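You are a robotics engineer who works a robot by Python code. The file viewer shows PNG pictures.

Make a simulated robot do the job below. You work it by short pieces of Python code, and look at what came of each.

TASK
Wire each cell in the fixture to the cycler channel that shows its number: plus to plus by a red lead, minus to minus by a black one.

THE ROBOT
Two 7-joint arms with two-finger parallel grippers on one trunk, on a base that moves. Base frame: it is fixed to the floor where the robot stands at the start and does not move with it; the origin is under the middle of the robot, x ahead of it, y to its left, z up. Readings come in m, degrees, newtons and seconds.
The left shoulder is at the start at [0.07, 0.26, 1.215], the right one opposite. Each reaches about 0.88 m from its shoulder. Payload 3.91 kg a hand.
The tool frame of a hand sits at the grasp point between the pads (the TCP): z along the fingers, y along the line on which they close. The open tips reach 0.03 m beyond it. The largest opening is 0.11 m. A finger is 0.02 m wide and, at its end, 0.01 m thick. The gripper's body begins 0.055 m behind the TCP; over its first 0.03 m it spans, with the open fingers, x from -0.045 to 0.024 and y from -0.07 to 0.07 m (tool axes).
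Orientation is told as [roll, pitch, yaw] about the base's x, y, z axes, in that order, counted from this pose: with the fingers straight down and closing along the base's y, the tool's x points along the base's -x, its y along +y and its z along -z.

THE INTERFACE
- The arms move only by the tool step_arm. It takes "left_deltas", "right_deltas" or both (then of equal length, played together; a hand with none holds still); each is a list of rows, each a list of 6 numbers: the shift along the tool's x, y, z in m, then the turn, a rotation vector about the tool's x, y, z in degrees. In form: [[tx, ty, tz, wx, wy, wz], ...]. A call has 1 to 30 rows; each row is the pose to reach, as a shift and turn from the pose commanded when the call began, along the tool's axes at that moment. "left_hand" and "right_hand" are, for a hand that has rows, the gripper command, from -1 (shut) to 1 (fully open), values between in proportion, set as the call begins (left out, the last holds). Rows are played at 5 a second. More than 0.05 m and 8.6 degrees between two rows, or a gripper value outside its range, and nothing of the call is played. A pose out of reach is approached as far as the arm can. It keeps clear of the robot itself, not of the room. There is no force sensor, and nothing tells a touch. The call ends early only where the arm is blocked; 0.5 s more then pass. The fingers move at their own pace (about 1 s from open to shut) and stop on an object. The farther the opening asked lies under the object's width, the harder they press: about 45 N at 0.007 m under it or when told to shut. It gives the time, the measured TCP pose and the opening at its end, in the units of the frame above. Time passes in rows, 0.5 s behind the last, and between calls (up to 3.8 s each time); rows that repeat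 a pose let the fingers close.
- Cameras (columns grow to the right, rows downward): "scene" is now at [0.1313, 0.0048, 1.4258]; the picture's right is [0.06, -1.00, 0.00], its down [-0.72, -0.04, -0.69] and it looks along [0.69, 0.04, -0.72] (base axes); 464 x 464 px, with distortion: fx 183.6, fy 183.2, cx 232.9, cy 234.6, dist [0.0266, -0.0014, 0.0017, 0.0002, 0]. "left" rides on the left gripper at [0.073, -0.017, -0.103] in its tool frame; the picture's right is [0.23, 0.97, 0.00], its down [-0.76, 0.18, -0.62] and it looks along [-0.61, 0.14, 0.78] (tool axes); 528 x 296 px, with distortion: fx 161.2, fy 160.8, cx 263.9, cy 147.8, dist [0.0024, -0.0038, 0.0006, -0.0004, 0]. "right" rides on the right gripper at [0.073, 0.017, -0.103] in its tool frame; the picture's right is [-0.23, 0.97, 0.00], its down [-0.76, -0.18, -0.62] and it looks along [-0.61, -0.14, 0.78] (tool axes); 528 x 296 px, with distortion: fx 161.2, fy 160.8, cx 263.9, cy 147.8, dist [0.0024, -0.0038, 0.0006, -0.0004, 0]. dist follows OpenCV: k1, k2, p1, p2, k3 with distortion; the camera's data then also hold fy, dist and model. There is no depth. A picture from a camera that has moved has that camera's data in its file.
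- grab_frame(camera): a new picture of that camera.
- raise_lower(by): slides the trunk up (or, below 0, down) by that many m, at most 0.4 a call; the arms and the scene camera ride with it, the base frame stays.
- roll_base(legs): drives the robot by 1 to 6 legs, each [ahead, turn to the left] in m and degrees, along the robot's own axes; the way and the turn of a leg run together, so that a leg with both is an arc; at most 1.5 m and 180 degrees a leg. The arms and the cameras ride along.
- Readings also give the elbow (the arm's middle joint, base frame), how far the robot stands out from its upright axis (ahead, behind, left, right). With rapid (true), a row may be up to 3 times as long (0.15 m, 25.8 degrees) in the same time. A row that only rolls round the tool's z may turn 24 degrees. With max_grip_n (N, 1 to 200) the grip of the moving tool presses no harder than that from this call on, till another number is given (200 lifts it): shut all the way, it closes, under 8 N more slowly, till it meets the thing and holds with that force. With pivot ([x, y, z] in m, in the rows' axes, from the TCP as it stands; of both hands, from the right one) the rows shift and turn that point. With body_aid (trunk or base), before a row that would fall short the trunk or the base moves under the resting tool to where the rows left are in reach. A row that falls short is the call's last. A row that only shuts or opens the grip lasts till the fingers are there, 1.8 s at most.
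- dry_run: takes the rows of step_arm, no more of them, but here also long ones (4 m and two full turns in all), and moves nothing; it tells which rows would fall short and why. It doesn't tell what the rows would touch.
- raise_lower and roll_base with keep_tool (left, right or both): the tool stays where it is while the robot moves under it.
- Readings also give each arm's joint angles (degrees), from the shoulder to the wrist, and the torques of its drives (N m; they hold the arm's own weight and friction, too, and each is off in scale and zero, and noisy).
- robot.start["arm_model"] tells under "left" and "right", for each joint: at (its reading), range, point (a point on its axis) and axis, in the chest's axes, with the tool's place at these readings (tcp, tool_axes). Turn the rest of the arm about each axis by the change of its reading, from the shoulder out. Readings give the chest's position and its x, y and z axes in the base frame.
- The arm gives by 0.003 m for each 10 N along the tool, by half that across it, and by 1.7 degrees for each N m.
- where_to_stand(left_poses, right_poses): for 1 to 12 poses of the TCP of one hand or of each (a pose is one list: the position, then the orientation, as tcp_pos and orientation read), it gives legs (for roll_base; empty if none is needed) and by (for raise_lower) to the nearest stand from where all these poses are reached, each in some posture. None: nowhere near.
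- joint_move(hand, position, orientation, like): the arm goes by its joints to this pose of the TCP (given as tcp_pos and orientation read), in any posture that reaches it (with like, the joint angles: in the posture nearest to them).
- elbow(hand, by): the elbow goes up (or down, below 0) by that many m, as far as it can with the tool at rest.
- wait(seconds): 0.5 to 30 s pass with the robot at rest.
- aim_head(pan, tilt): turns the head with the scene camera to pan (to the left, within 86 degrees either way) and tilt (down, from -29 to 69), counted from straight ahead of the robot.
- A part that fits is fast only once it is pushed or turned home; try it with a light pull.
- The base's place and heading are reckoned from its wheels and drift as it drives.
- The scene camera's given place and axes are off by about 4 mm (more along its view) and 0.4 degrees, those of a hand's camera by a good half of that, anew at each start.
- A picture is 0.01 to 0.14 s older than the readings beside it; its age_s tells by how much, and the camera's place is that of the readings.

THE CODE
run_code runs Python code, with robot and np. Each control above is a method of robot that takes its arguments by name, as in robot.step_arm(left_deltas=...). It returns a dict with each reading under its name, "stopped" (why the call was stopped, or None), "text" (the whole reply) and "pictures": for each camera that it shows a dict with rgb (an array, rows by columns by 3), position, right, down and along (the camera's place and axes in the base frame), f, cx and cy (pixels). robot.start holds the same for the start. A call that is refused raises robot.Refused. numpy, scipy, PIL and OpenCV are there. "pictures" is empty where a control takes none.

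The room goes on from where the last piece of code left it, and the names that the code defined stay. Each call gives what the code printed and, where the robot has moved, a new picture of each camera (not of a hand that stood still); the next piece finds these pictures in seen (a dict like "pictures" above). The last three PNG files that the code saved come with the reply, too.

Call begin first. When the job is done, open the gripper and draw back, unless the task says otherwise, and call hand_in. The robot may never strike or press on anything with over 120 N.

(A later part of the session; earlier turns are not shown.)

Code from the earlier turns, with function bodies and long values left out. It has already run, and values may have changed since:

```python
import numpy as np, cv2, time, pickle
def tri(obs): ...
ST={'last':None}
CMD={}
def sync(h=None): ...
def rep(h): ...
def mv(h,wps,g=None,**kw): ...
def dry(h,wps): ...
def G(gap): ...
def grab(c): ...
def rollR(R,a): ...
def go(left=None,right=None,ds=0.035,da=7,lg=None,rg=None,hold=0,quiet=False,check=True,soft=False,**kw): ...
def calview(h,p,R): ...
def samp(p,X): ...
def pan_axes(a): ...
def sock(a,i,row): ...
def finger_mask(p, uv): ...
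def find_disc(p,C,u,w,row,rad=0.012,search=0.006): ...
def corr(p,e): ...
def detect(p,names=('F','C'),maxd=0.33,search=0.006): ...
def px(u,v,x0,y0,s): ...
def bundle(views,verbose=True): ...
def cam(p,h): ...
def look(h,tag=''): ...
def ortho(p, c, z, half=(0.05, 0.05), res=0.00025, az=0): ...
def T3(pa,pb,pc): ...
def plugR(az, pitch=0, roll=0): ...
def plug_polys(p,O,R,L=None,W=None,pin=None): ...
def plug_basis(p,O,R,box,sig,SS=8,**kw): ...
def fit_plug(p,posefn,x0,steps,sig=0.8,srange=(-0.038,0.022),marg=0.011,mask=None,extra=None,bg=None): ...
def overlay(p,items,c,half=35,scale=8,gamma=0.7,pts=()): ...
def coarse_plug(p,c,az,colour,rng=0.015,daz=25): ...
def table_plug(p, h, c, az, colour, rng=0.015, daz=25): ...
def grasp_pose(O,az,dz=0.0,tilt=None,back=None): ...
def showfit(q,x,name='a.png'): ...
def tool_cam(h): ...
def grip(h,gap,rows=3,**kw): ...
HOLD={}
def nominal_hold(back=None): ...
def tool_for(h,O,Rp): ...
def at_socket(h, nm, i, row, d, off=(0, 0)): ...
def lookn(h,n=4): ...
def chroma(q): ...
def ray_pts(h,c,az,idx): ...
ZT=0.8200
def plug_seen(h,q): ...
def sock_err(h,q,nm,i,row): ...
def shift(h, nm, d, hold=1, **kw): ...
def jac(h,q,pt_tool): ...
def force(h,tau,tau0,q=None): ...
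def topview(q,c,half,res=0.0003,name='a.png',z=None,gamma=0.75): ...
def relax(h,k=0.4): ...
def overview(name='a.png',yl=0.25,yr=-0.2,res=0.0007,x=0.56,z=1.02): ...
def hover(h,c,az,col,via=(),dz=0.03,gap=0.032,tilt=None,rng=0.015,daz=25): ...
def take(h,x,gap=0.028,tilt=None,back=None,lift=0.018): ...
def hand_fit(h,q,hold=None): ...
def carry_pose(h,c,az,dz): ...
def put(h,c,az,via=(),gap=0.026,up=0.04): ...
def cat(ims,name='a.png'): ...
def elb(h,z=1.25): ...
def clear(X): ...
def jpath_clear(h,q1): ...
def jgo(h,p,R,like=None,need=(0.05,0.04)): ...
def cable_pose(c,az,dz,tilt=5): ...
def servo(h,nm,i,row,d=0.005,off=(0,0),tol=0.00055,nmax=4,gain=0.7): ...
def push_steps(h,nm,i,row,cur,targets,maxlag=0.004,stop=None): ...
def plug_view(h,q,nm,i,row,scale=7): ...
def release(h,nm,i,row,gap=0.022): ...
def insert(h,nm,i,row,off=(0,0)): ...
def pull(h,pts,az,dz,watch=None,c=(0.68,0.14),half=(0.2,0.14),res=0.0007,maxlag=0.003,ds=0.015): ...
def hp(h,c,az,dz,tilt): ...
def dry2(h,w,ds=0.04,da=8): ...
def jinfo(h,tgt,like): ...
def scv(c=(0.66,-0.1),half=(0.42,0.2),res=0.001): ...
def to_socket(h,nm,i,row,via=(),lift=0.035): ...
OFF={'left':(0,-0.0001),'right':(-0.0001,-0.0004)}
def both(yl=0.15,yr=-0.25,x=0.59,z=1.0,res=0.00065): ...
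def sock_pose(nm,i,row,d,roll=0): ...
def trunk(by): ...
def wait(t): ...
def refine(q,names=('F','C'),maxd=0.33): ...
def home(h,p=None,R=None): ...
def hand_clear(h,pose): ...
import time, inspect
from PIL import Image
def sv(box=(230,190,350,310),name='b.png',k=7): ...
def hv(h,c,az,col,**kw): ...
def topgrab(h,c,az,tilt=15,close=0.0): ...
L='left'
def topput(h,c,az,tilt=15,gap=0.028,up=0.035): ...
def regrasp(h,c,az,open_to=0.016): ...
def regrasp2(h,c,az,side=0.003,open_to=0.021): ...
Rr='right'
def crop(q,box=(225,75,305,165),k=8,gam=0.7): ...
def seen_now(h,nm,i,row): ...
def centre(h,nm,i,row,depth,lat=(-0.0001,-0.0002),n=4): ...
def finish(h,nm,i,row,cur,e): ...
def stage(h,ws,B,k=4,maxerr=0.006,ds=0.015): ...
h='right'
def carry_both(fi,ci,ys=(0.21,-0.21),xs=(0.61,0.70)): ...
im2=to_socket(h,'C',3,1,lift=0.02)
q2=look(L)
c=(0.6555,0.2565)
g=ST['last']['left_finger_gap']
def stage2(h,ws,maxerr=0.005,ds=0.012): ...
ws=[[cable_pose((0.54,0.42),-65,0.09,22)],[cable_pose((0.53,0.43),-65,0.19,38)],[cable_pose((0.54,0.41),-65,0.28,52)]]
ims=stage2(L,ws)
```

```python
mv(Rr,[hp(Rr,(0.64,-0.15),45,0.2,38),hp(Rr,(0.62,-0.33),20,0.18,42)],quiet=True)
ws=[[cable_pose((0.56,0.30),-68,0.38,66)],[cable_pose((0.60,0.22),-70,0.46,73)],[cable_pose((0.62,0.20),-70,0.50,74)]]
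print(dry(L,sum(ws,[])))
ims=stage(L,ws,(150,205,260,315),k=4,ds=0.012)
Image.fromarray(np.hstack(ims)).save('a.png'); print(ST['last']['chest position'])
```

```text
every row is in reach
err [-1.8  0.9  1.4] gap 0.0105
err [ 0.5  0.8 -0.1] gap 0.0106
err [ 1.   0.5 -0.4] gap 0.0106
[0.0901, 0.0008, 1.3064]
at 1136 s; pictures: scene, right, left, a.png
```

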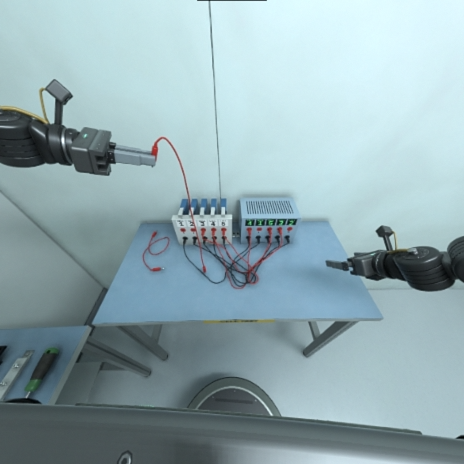

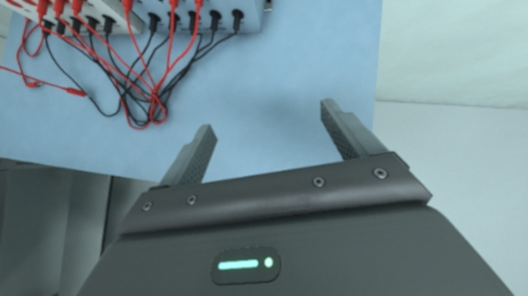

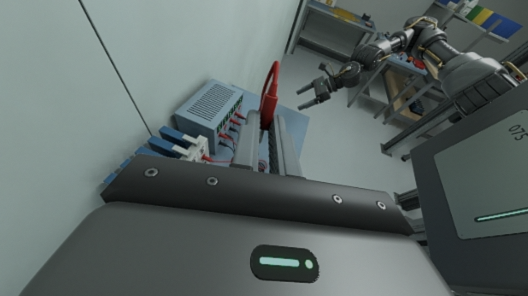

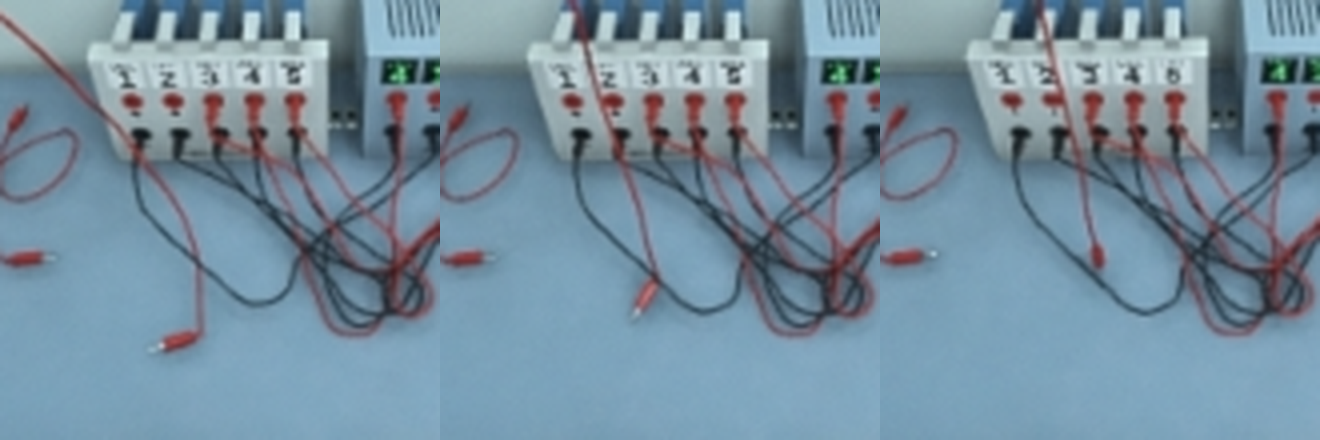

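```python
trunk(0.075)
z1=CMD[L][0][2]-cable_pose((0.6,0.2),-70,0.0,74)[0][2]; print(z1)
w=[cable_pose((0.57,0.08),-80,0.575,74),cable_pose((0.575,-0.10),-90,0.575,74)]
print(dry(L,w))
mv(Rr,[hp(Rr,(0.64,-0.33),10,0.29,42)],quiet=True)
mv(L,w,ds=0.008,da=2,hold=2)
wait(8)
s=grab('scene'); qr=look('right')
a=np.array(Image.fromarray(s['rgb'][260:330,245:315]).resize((560,560),Image.LANCZOS))
b=np.array(Image.fromarray(qr['rgb'][110:250,110:250]).resize((560,560),Image.LANCZOS))
Image.fromarray(np.hstack([a,b])).save('a.png')
```

```text
trunk [0.0906, -0.0004, 1.3825] None
0.5747182623661069
every row is in reach
left [ 0.5742 -0.0722  1.4134] [-0.3 74.  89.7] gap 0.0106 err mm [-0.8 -1.   0.5] [-0.  -0.1 -0. ] q [104.1, 28.2, -90.3, 110.3, -15.6, 11.3, -78.8]
at 1158 s; pictures: scene, right, left, a.png
```

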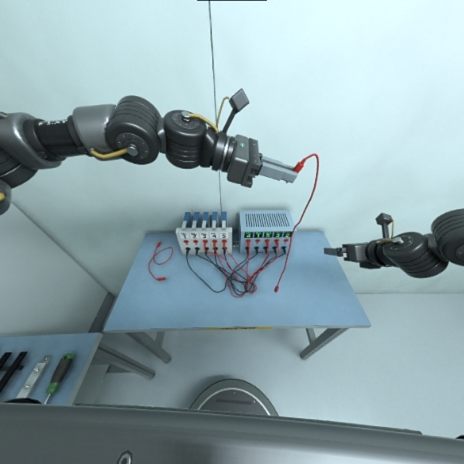

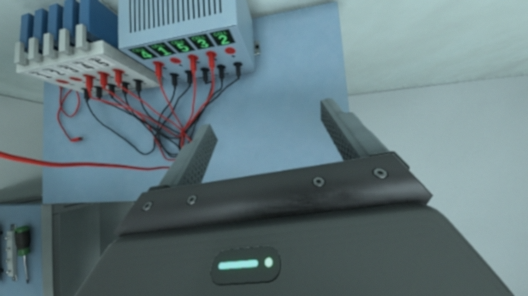

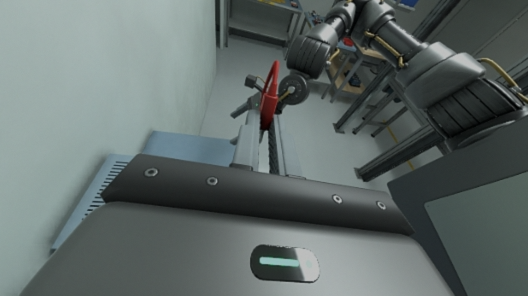

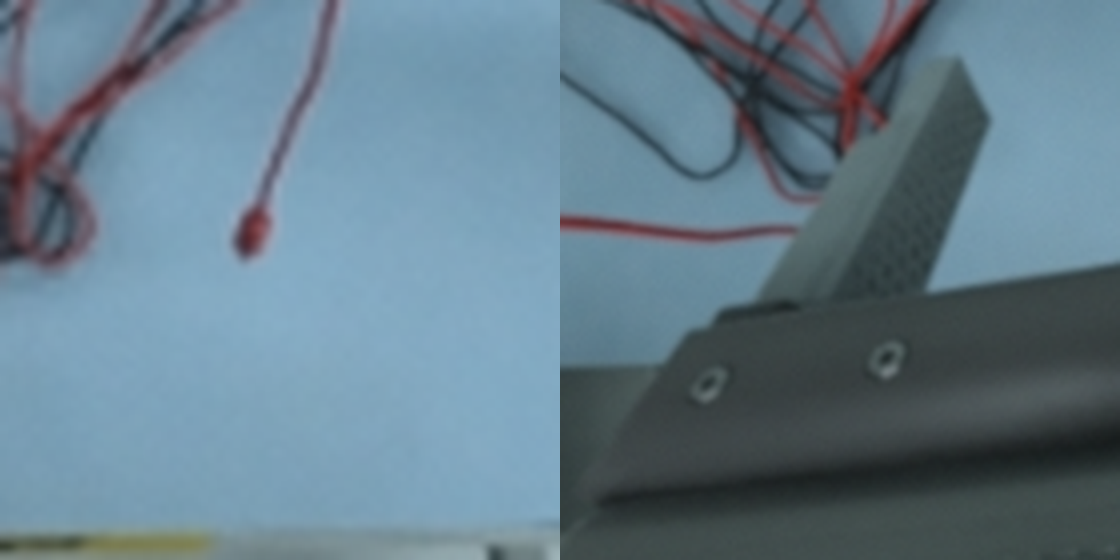

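```python
grip(Rr,0.03,5)
s=grab('scene'); qr=look('right')
a=np.array(Image.fromarray(s['rgb'][260:330,245:315]).resize((560,560),Image.LANCZOS))
b=np.array(Image.fromarray(qr['rgb'][110:250,110:250]).resize((560,560),Image.LANCZOS))
Image.fromarray(np.hstack([a,b])).save('a.png')
```

```text
at 1160 s; pictures: scene, right, a.png
```

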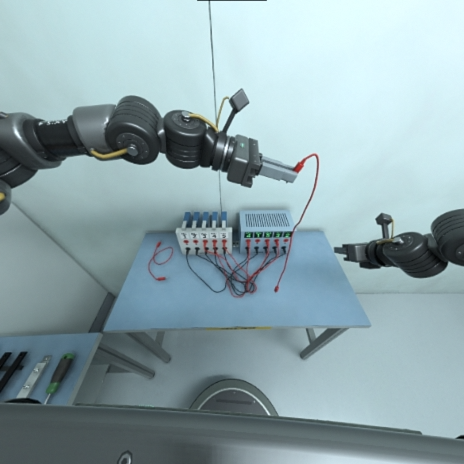

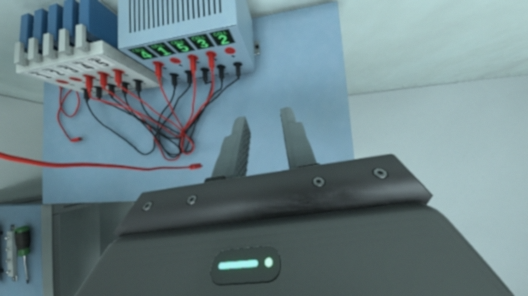

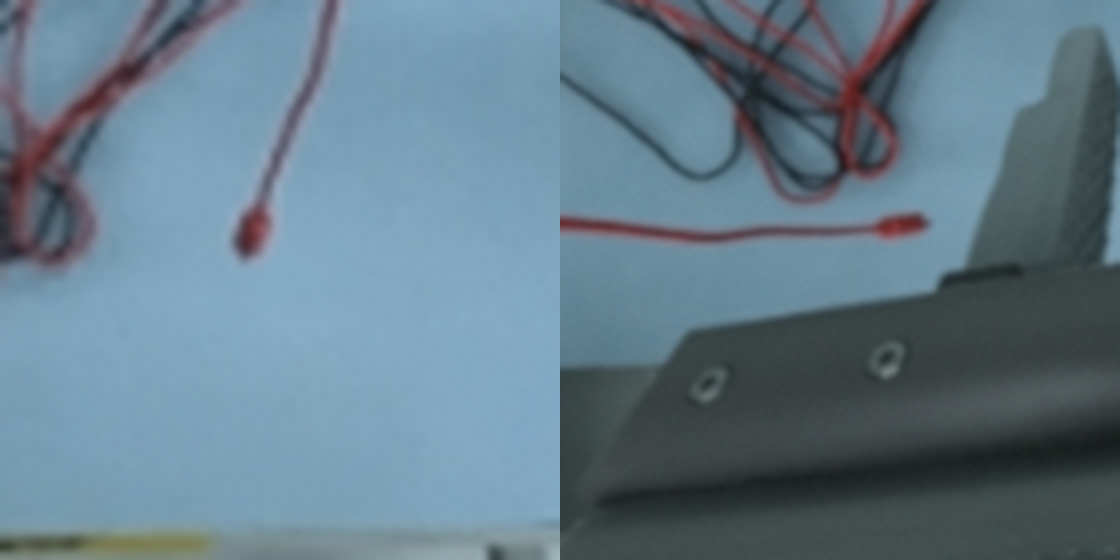

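```python
X,res=tri([(s,px(247,252,245,260,8)),(qr,px(922-560,223,110,110,4))]); print(X,res)
drop=X[2]-0.017-ZT; print('tip above bench',drop)
assert 0.03<drop<0.12
z0=0.575-drop
x0=0.575+(0.61-X[0]); y0=-0.10+(-0.15-X[1])
w2=[cable_pose((x0,y0),-90,z0+0.02,74),cable_pose((x0,y0),-90,z0+0.001,74),cable_pose((x0-0.03,y0),-90,z0-0.018,74),cable_pose((x0-0.06,y0),-90,z0-0.05,74),cable_pose((x0-0.07,y0+0.01),-90,z0-0.085,72)]
w3=[cable_pose((0.535,0.02),-85,z0-0.16,62),cable_pose((0.55,0.17),-80,0.22,45)]
print(dry(L,w2+w3))
B=(170,250,320,340)
mv(L,w2[:1],ds=0.006,hold=6,quiet=True)
mv(L,w2[1:],ds=0.008,da=2,hold=1,quiet=True); ims=[sv(B,None,4)]
mv(L,w3,ds=0.015,hold=1,quiet=True); ims.append(sv(B,None,4))
trunk(1.28-ST['last']['chest position'][2])
Image.fromarray(np.hstack(ims)).save('b.png')
im=scv((0.64,0.03),(0.36,0.2),0.0008); Image.fromarray(np.asarray(im)).save('a.png')
rep(L)
```

```text
[ 0.573  -0.1455  0.9144] [0.43, 0.66]
tip above bench 0.07740435840938176
every row is in reach
trunk [0.0898, -0.0008, 1.2836] None
left [0.5468 0.1926 0.9661] [-0.4 45.  99.4] gap 0.0106 err mm [0. 0. 0.] [0. 0. 0.] q [88.1, 55.1, -116.9, 117.8, -23.3, 3.8, -114.3]
at 1175 s; pictures: scene, right, left, b.png, a.png
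```

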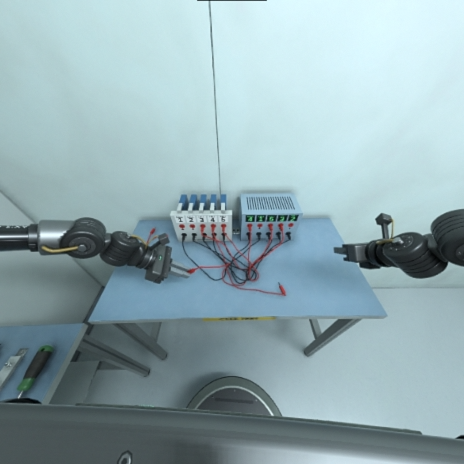

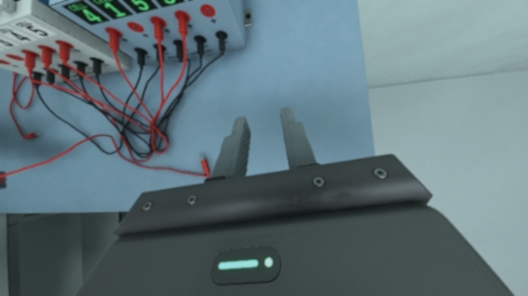

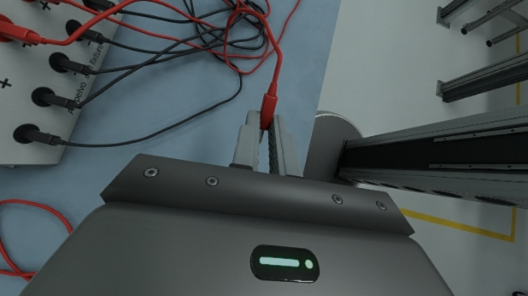

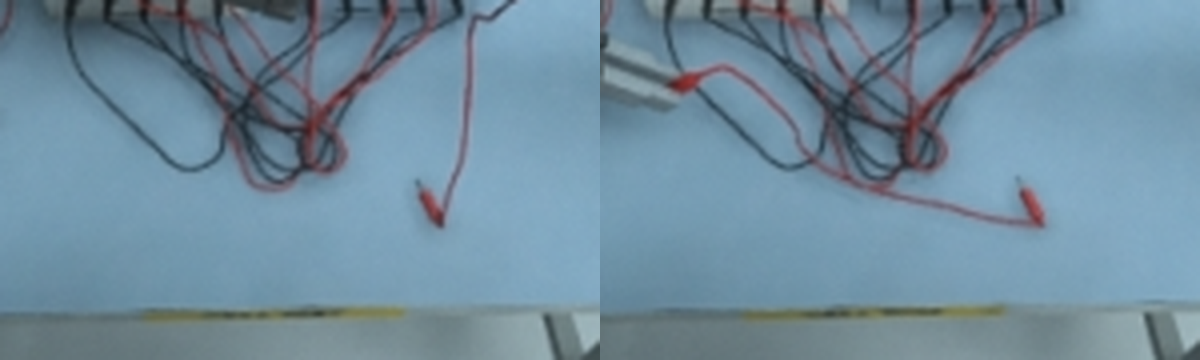

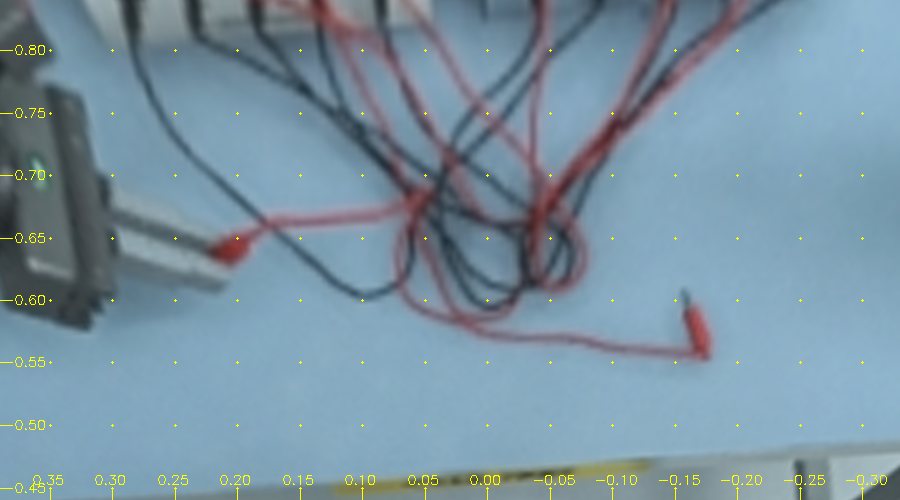

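```python
c=(0.59,0.215); azh=-150
O=np.array([c[0]-0.006*np.cos(np.radians(azh)),c[1]-0.006*np.sin(np.radians(azh)),ZT+0.005])
w=[cable_pose((0.54,0.25),-90,0.10,25),cable_pose((0.57,0.24),-110,0.05,12),cable_pose(c,azh,0.03,12)]
t=dry(L,w+[cable_pose(c,azh,0.0,12),cable_pose(c,azh,0.05,12),cable_pose(c,azh+90,0.05,15),cable_pose(c,azh+165,0.05,20),grasp_pose(O,15,0.03),grasp_pose(O,15,0.0)]); print(t)
assert 'every row' in t
mv(L,w,quiet=True,hold=1)
qq=look(L)
Image.fromarray(np.clip(qq['rgb'].astype(float)*1.3,0,255).astype('uint8')).resize((1056,592),Image.LANCZOS).save('a.png')
```

```text
every row is in reach
at 1178 s; pictures: scene, left, a.png
```

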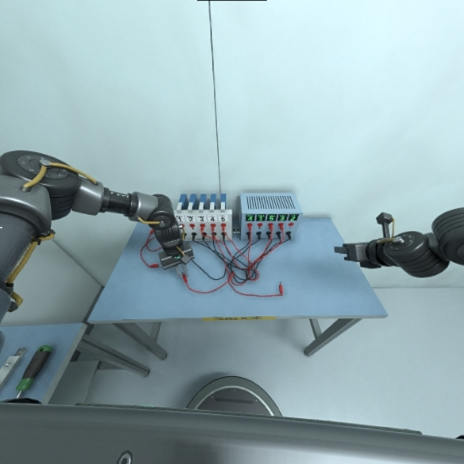

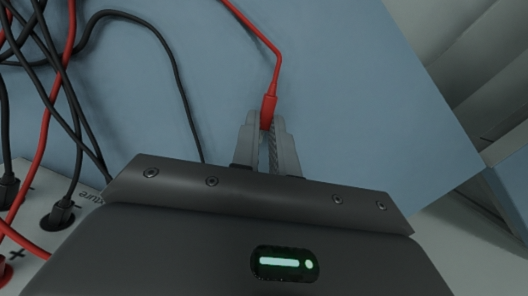

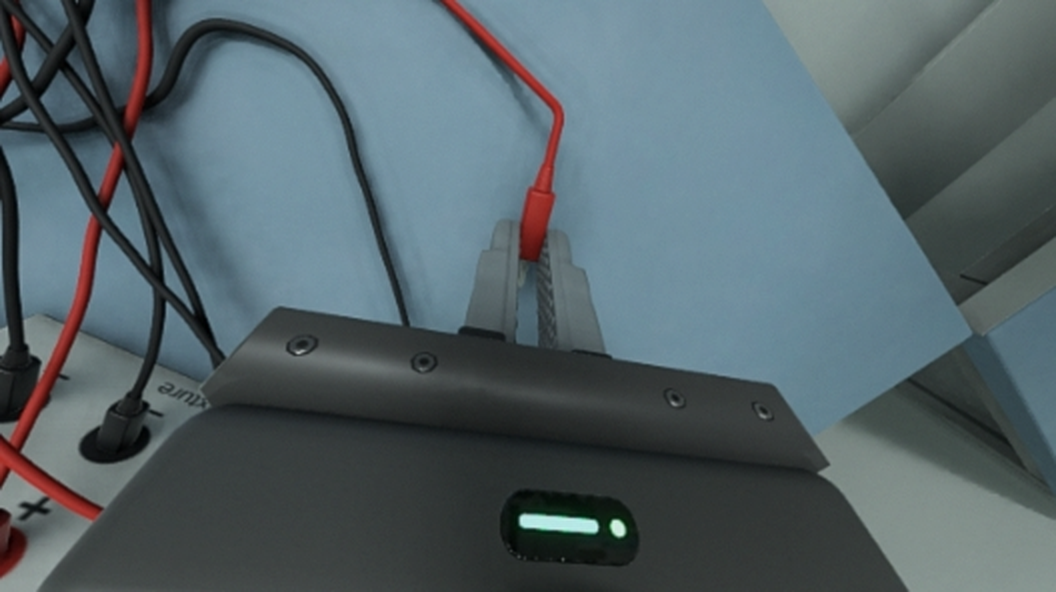

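```python
topput(L,c,azh,tilt=12,up=0.05)
mv(L,[cable_pose(c,azh+90,0.06,15),cable_pose(c,azh+165,0.06,20)],quiet=True)
xl=hv(L,O[:2],18,'r',daz=40,rng=0.02)
rep(L)
```

```text
plug at [ 0.5959  0.2158 15.1032] res 6.8 match 0.94
left [0.5659 0.2077 0.8783] [   0.2   44.4 -161.7] gap 0.0319 err mm [1.6 0.1 0. ] [-0.2  0.3  0.1] q [90.5, -3.8, -146.5, 120.9, -84.2, -51.9, 71.1]
at 1190 s; pictures: scene, left, b.png, a.png
```

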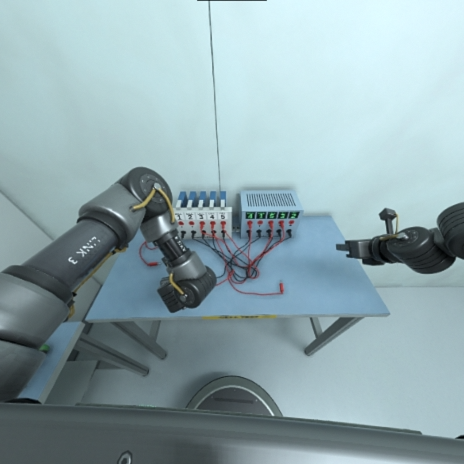

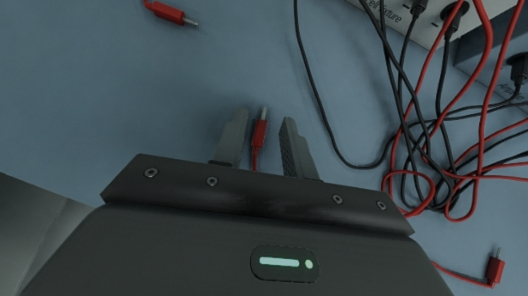

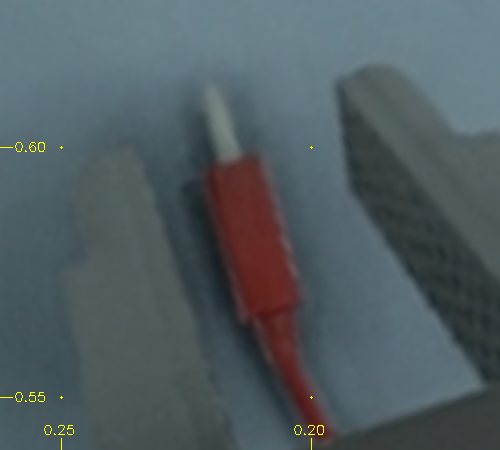

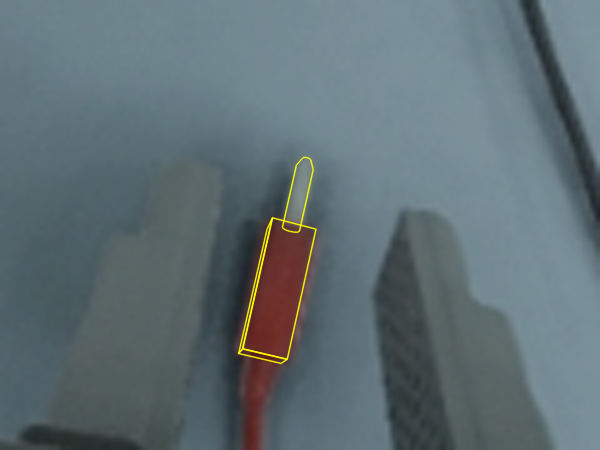

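```python
im,q=take(L,xl)
g=ST['last']['left_finger_gap']; assert 0.009<g<0.0125
rep(L)
h='right'
x=hv(h,(0.593,-0.163),10,'r',via=[hp(h,(0.61,-0.22),10,0.10,45)],rng=0.03)
Image.fromarray(im).save('c.png')
```

```text
left [0.5644 0.2059 0.8488] [  -0.1   44.7 -165.3] gap 0.0108 err mm [  0.8  -0.4 -17.5] [-0.   0.3 -0.3] q [85.9, -2.1, -147.2, 116.8, -82.6, -57.6, 65.1]
Traceback (most recent call last):
  File "code222", line 1, in <module>
    im,q=take(L,xl)
         ~~~~^^^^^^
Halt: None | left hand out of reach, approached as far as the arm can: row 1 (row 1: joint 3, 5 at its end (1 is at the shoulder); short by 0.007 m and 0.0 degrees)
at 1194 s; pictures: scene, left
```

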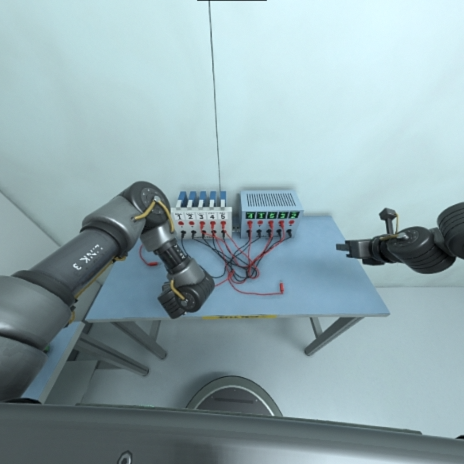

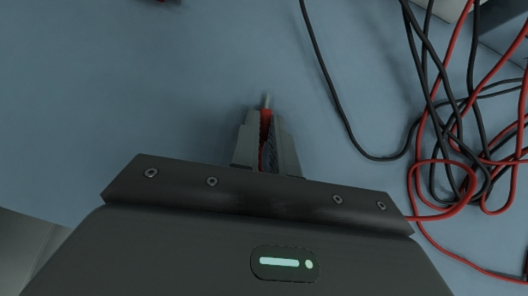

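```python
sync(L) if len(inspect.signature(sync).parameters) else sync()
print(CMD[L][0], HOLD[L][0])
trunk(0.03)
print(CMD[L][0])
w=[hp(L,(0.605,0.225),0,0.032,45),hp(L,(0.615,0.24),-15,0.04,45)]
print(dry(L,w))
mv(L,w,hold=1)
q=look(L); d,e,im=hand_fit(L,q); print((np.array(d)*1e3).round(1),e); cat([im])
```

```text
[0.5644 0.2059 0.8488] [ 0.0074 -0.0008  0.0403]
trunk [0.0909, -0.0013, 1.2923] None
[0.5642 0.2062 0.8765]
left hand would fall short: row 2 (row 2: joint 3 at its end (1 is at the shoulder); short by 0.025 m and 14.0 degrees; another posture of the arm reaches the last pose; with body_aid the robot looks for a place from which the rows are in reach)
left [0.5821 0.2489 0.8878] [ -0.4  45.2 165.1] gap 0.0108 err mm [-0.1  0.9 -0.5] [ 0.2 -0.3  0.4] q [84.7, 42.1, -145.6, 120.7, 16.7, -55.6, -77.7]
[-0.9  0.3] 4.253471491249178
at 1197 s; pictures: scene, right, left, a.png
```

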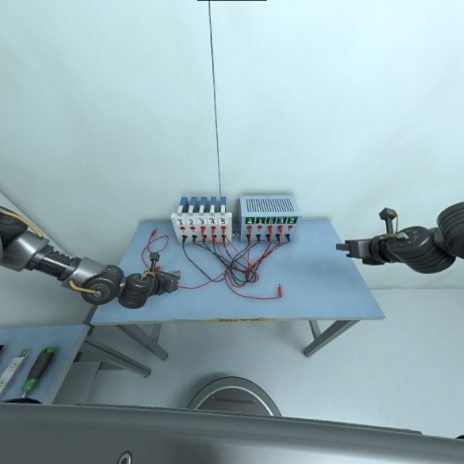

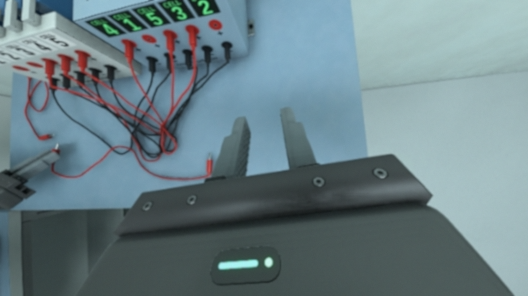

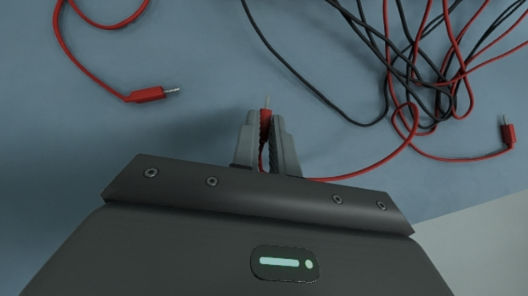

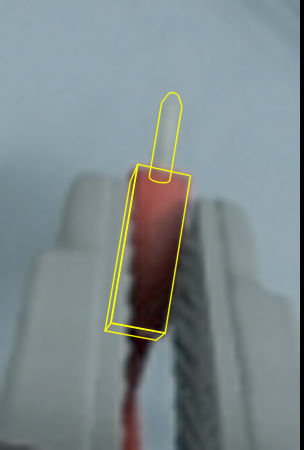

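```python
HOLD[L]=(HOLD[L][0]+HOLD[L][1][:,0]*d[0],HOLD[L][1])
print(ST['last']['left_elbow'])
h='right'
x=hv(h,(0.593,-0.163),5,'r',via=[hp(h,(0.61,-0.22),10,0.10,45)],rng=0.03)
rep(h)
```

```text
[0.4495, 0.5011, 1.241]
plug at [ 0.5878 -0.1617 -3.1633] res 6.0 match 0.84
right [ 0.559  -0.1659  0.8782] [   0.2   44.8 -174.9] gap 0.0322 err mm [-0.3  0.  -0.1] [-0.1  0.1 -0. ] q [76.4, 21.6, -123.8, 120.0, -60.1, -74.6, -1.3]
at 1200 s; pictures: scene, right, b.png, a.png
```

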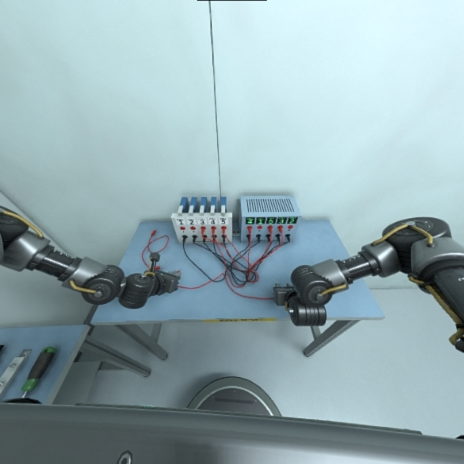

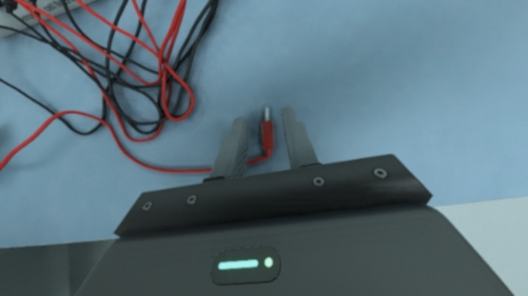

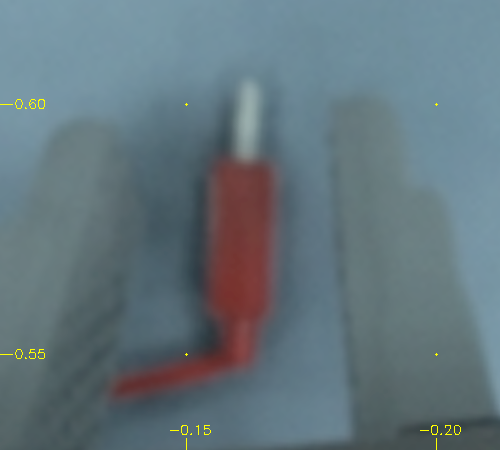

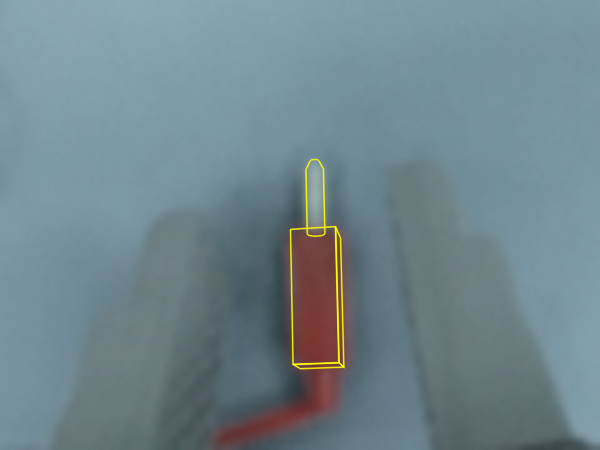

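```python
im,q=take(h,x)
g=ST['last']['right_finger_gap']; assert 0.009<g<0.0125
carry_both(0,1,ys=(0.255,-0.165),xs=(0.615,0.70))
rep(L)
im2=to_socket(L,'F',0,1,lift=0.02)
cat([im,im2])
```

```text
gap 0.0105 0.0105 touch mm 1.0 0.9 in hand (along, left) mm [0.3 0.1] res 3.9
Traceback (most recent call last):
  File "code225", line 3, in <module>
    carry_both(0,1,ys=(0.255,-0.165),xs=(0.615,0.70))
    ~~~~~~~~~~^^^^^^^^^^^^^^^^^^^^^^^^^^^^^^^^^^^^^^^
  File "code208", line 7, in carry_both
    go(left=wl,right=wr,ds=0.015,hold=1)
    ~~^^^^^^^^^^^^^^^^^^^^^^^^^^^^^^^^^^
Halt: DRY: right hand would fall short: row 12, 13 (row 12: the arm would meet the robot's body; short by 0.014 m and 0.0 degrees; another posture of the arm reaches the last pose; with body_aid the robot looks for a place from which the rows are in reach)
at 1205 s; pictures: scene, right
```

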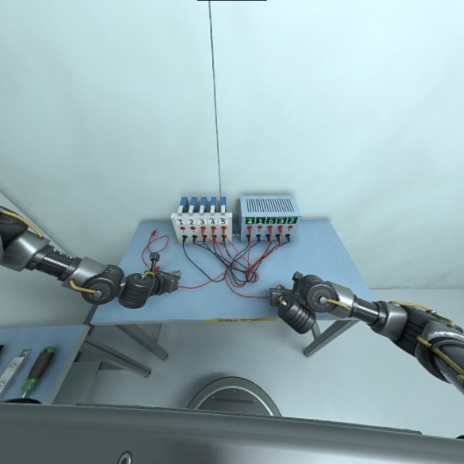

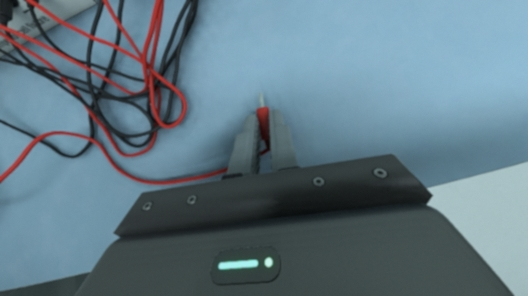

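```python
rep(Rr); rep(L); print(ST['last']['right_elbow'],ST['last']['left_elbow'],ST['last']['chest position'])
pr,Rq=at_socket(Rr,'C',1,1,0.05); p4,_=at_socket(Rr,'C',1,1,-0.028)
for first in [hp(Rr,(0.62,-0.17),25,0.06,45),hp(Rr,(0.62,-0.18),40,0.06,45),hp(Rr,(0.66,-0.165),0,0.05,45)]:
    wr=[first,hp(Rr,(0.67,-0.165),25,0.19,45),hp(Rr,(0.72,-0.165),6,0.20,45),(pr+[0,0,0.03],Rq),(p4,Rq)]
    print(dry(Rr,wr)[:200])
```

```text
right [ 0.5547 -0.1594  0.8657] [  0.   45.  176.8] gap 0.0105 err mm [ 0.5  0.9 -0.6] [ 0. -0. -0.] q [38.8, 29.2, -71.8, 116.7, -68.6, -87.5, -35.2]
left [0.5826 0.2485 0.8893] [ -0.3  45.2 165.1] gap 0.0108 err mm [0.4 0.5 1. ] [ 0.2 -0.2  0.3] q [84.7, 42.1, -145.6, 120.6, 16.5, -55.6, -77.5]
[0.3833, -0.4173, 1.0322] [0.4501, 0.5007, 1.2405] [0.0912, -0.0014, 1.2954]
every row is in reach
every row is in reach
every row is in reach
at 1205 s; pictures: scene
```

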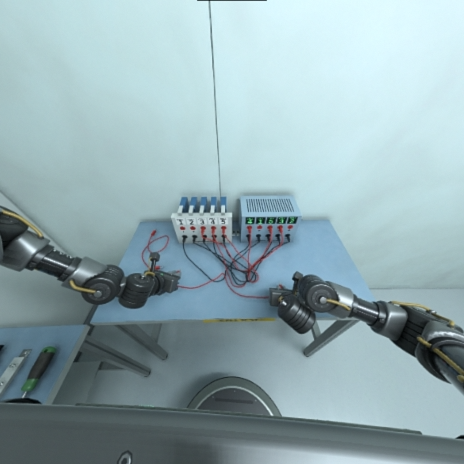

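```python
mv(Rr,[hp(Rr,(0.595,-0.165),20,0.025,45),hp(Rr,(0.62,-0.175),38,0.05,45)],hold=1)
print(ST['last']['right_elbow'])
if ST['last']['right_elbow'][2]<1.15: elb(Rr,1.22)
rep(Rr)
pl,Rl=at_socket(L,'F',0,1,0.05); pr,Rq=at_socket(Rr,'C',1,1,0.05)
wl=[hp(L,(0.63,0.255),-12,0.10,45),hp(L,(0.66,0.255),-8,0.19,45),hp(L,(0.70,0.26),2,0.20,45),(pl+[0,0,0.03],Rl)]
wr=[hp(Rr,(0.635,-0.165),30,0.10,45),hp(Rr,(0.67,-0.16),22,0.19,45),hp(Rr,(0.72,-0.15),6,0.20,45),(pr+[0,0,0.03],Rq)]
go(left=wl,right=wr,ds=0.015,hold=1)
print(ST['last']['left_elbow'],ST['last']['right_elbow'],ST['last']['chest position'])
im2=to_socket(L,'F',0,1,lift=0.02)
cat([im2])
```

```text
right [ 0.5937 -0.1941  0.8977] [   0.2   44.9 -141.8] gap 0.0105 err mm [ 0.1  2.2 -0.6] [-0.2 -0.   0.1] q [85.5, 41.9, -139.1, 116.5, 8.5, -35.8, -89.2]
[0.4526, -0.4982, 1.2464]
right [ 0.5937 -0.1941  0.8977] [   0.2   44.9 -141.8] gap 0.0105 err mm [ 0.1  2.2 -0.6] [-0.2 -0.   0.1] q [85.5, 41.9, -139.1, 116.5, 8.5, -35.8, -89.2]
left [0.6997 0.2562 0.9787] [   0.    45.1 -175.3] gap 0.0108 err mm [-1.   1.7  1.4] [ 0.  -0.1  0.4] q [93.7, 34.8, -121.7, 109.3, -46.1, -49.8, -20.9]
right [ 0.7239 -0.0905  0.9765] [   0.2   45.1 -175.8] gap 0.0105 err mm [-1.1  0.2 -1. ] [-0.1 -0.1 -0.2] q [94.2, 10.7, -122.3, 96.3, -49.2, -43.5, -13.0]
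[0.4882, 0.455, 1.3023] [0.536, -0.3069, 1.3076] [0.0905, -0.0, 1.2975]
left [0.7408 0.2595 0.9478] [   0.    45.1 -175.3] gap 0.0108 err mm [-1.7  1.9  0.5] [ 0.  -0.1  0.4] q [89.9, 32.8, -122.3, 97.8, -36.2, -45.2, -31.4]
in hand now [1.7 0.7]
at 1214 s; pictures: scene, right, left, a.png
```

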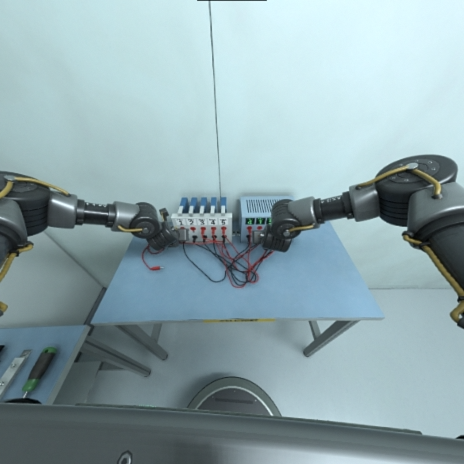

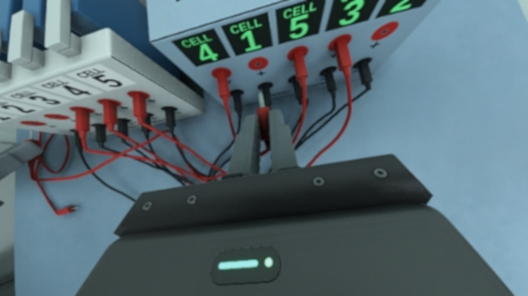

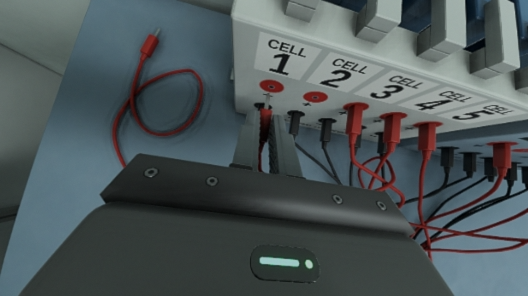

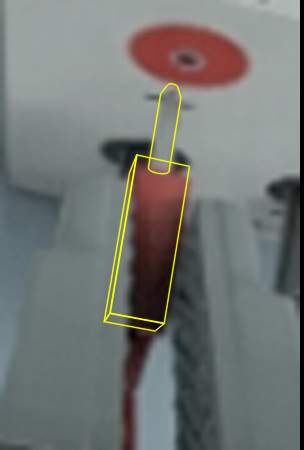

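```python
ok,ims=insert(L,'F',0,1,OFF[L]); print(ok); cat(ims)
```

```text
gap,right,up mm [ 8.52 -1.51  0.94] ang [-0.5  0. ] discs 4
  gap,right,up mm [ 6.31 -0.41  0.63] ang [-0.4  0.1] discs 5
  gap,right,up mm [ 4.94  0.69 -0.15] ang [-0.4  0. ] discs 4
  gap,right,up mm [ 4.77 -0.61 -0.39] ang [-0.4  0.1] discs 4
  gap,right,up mm [ 5.75 -0.69 -0.59] ang [-0.5  0.2] discs 4
  cmd -2.0 seen [-2.1 -0.  -0.3] lag -0.1 [-0.3  0. ] 3
  cmd -5.0 seen [-4.5  0.3 -0.4] lag 0.5 [-0.4 -0.2] 3
  cmd -8.0 seen [-7.5  0.2 -0.1] lag 0.5 [-0.5  0.2] 2
  cmd -14.0 seen [-11.4   0.3  -0.2] lag 2.6 [-0.4  0.1] 3
  cmd -19.0 seen [-13.3   0.1   0.2] lag 5.7 [-0.2 -0.3] 2
  cmd -21.5 seen [-17.    0.3  -0.2] lag 4.5 [-0.2 -0.2] 1
  cmd -23.0 seen [-17.5   0.4  -0.4] lag 5.5 [-0.1 -0.2] 1
  cmd -24.5 seen [-17.5   0.4  -0.4] lag 7.0 [-0.  -0.3] 1
  cmd -15.3 seen [-17.2   0.1   0.4] lag -1.9 [-0.3  0.4] 1
  cmd -17.8 seen [-17.2   0.1   0.3] lag 0.6 [-0.3  0.4] 1
seated F 0 1
True
at 1226 s; pictures: scene, left, a.png
```

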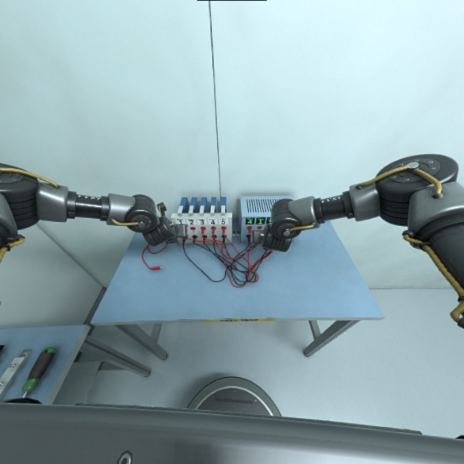

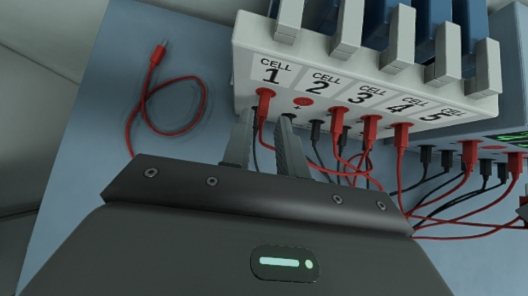

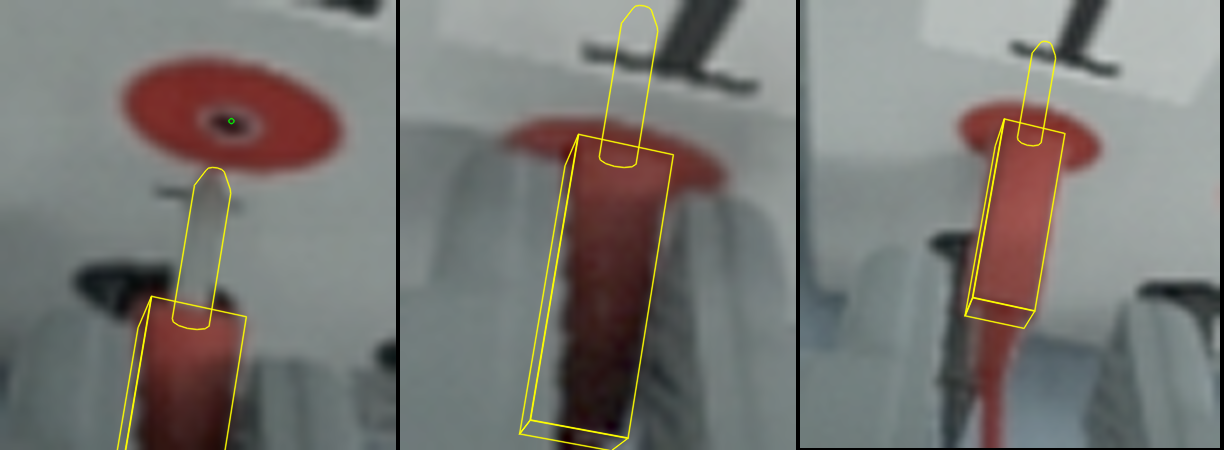

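```python
mv(L,[hp(L,(0.71,0.28),0,0.19,45),hp(L,(0.68,0.38),-10,0.14,40)],g=G(0.09),quiet=True)
im2=to_socket(h,'C',1,1,lift=0.02)
cat([im2])
```

```text
right [ 0.7681 -0.0871  0.9463] [   0.1   45.1 -175.9] gap 0.0105 err mm [ 1.2  0.5 -1.2] [-0.1 -0.1 -0.2] q [90.2, 8.7, -124.4, 83.6, -39.6, -38.7, -23.4]
in hand now [ 0.7 -1.3]
at 1229 s; pictures: scene, right, left, a.png
```

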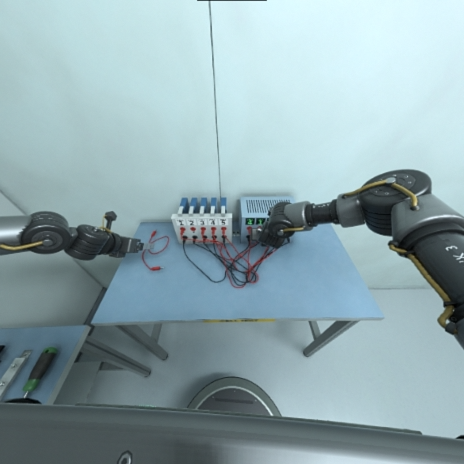

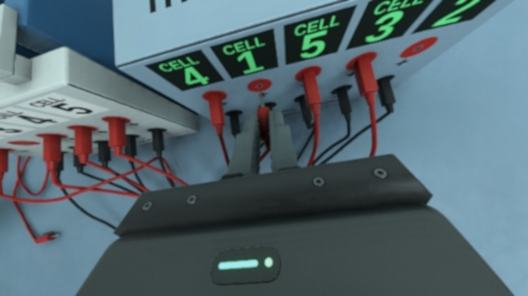

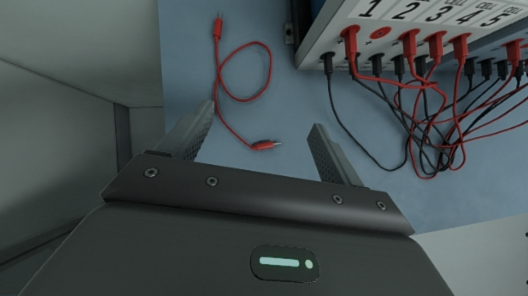

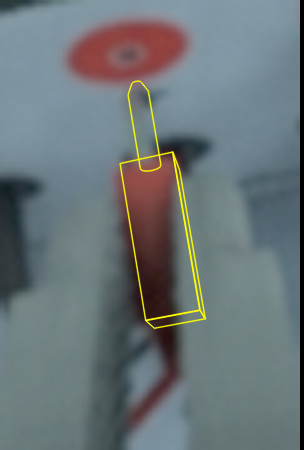

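```python
ok,ims=insert(h,'C',1,1,(-0.0002,-0.0006)); print(ok); cat(ims)
```

```text
gap,right,up mm [ 6.21 -0.53 -1.45] ang [0.2 0.2] discs 3
  gap,right,up mm [ 6.59  0.   -0.76] ang [0.1 0. ] discs 3
  gap,right,up mm [ 4.89 -0.58 -0.64] ang [0.2 0.1] discs 4
  cmd -2.0 seen [-1.8 -0.4 -0.2] lag 0.2 [ 0.2 -0. ] 3
  cmd -5.0 seen [-3.6 -0.1 -0.6] lag 1.4 [0.2 0.1] 3
  cmd -8.0 seen [-5.6 -0.  -0.6] lag 2.4 [0.2 0. ] 3
  cmd -14.0 seen [-11.1  -0.1  -0.5] lag 2.9 [ 0.  -0.3] 2
  cmd -19.0 seen [-13.   -0.1  -0.2] lag 6.0 [-0.2 -0.5] 2
  cmd -21.5 seen [-16.7  -0.1  -0.1] lag 4.8 [-0.1 -0.5] 1
  cmd -23.0 seen [-17.4  -0.3  -0.1] lag 5.6 [-0.2 -0.5] 1
  cmd -24.5 seen [-17.8   0.5  -1.4] lag 6.7 [-0.2 -0.5] 1
  cmd -15.6 seen [-17.6  -0.1  -0. ] lag -2.0 [0.1 0.1] 1
  cmd -18.1 seen [-17.6  -0.1  -0.1] lag 0.5 [0.  0.1] 1
seated C 1 1
True
at 1240 s; pictures: scene, right, a.png
```

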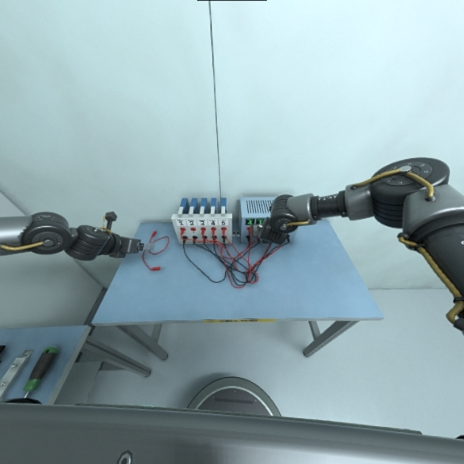

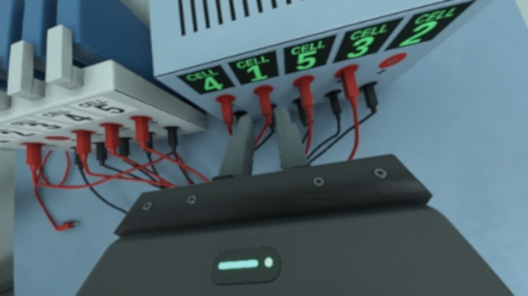

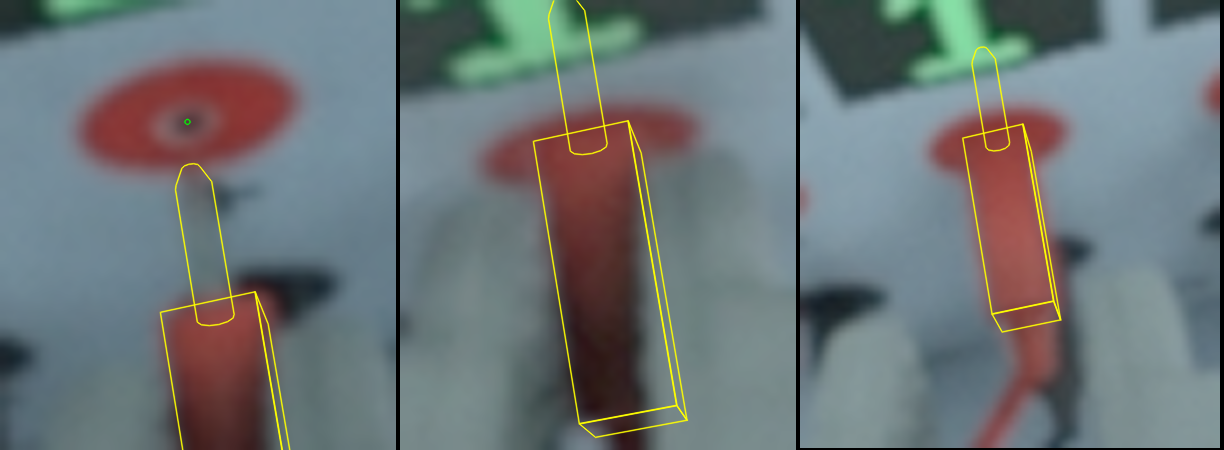

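```python
mv(h,[hp(h,(0.73,-0.12),6,0.2,45),hp(h,(0.64,-0.33),10,0.18,42)],g=G(0.03),quiet=True)
q2=lookn(L,3)
t=topview(q2,(0.76,0.40),(0.12,0.15),0.00035,'c.png')
xl=hv(L,(0.655,0.345),-85,'r',via=[hp(L,(0.66,0.36),-60,0.09,45)],rng=0.025)
rep(L)
```

```text
plug at [  0.6547   0.3454 -80.1003] res 12.5 match 0.89
left [0.6507 0.3779 0.8784] [-0.2 44.8 94.7] gap 0.0316 err mm [-0.8 -0.4  0.1] [ 0.1 -0.1 -0.1] q [80.8, 48.8, -128.3, 66.2, -14.9, 47.6, -135.1]
at 1246 s; pictures: scene, right, left, c.png, b.png, a.png
```

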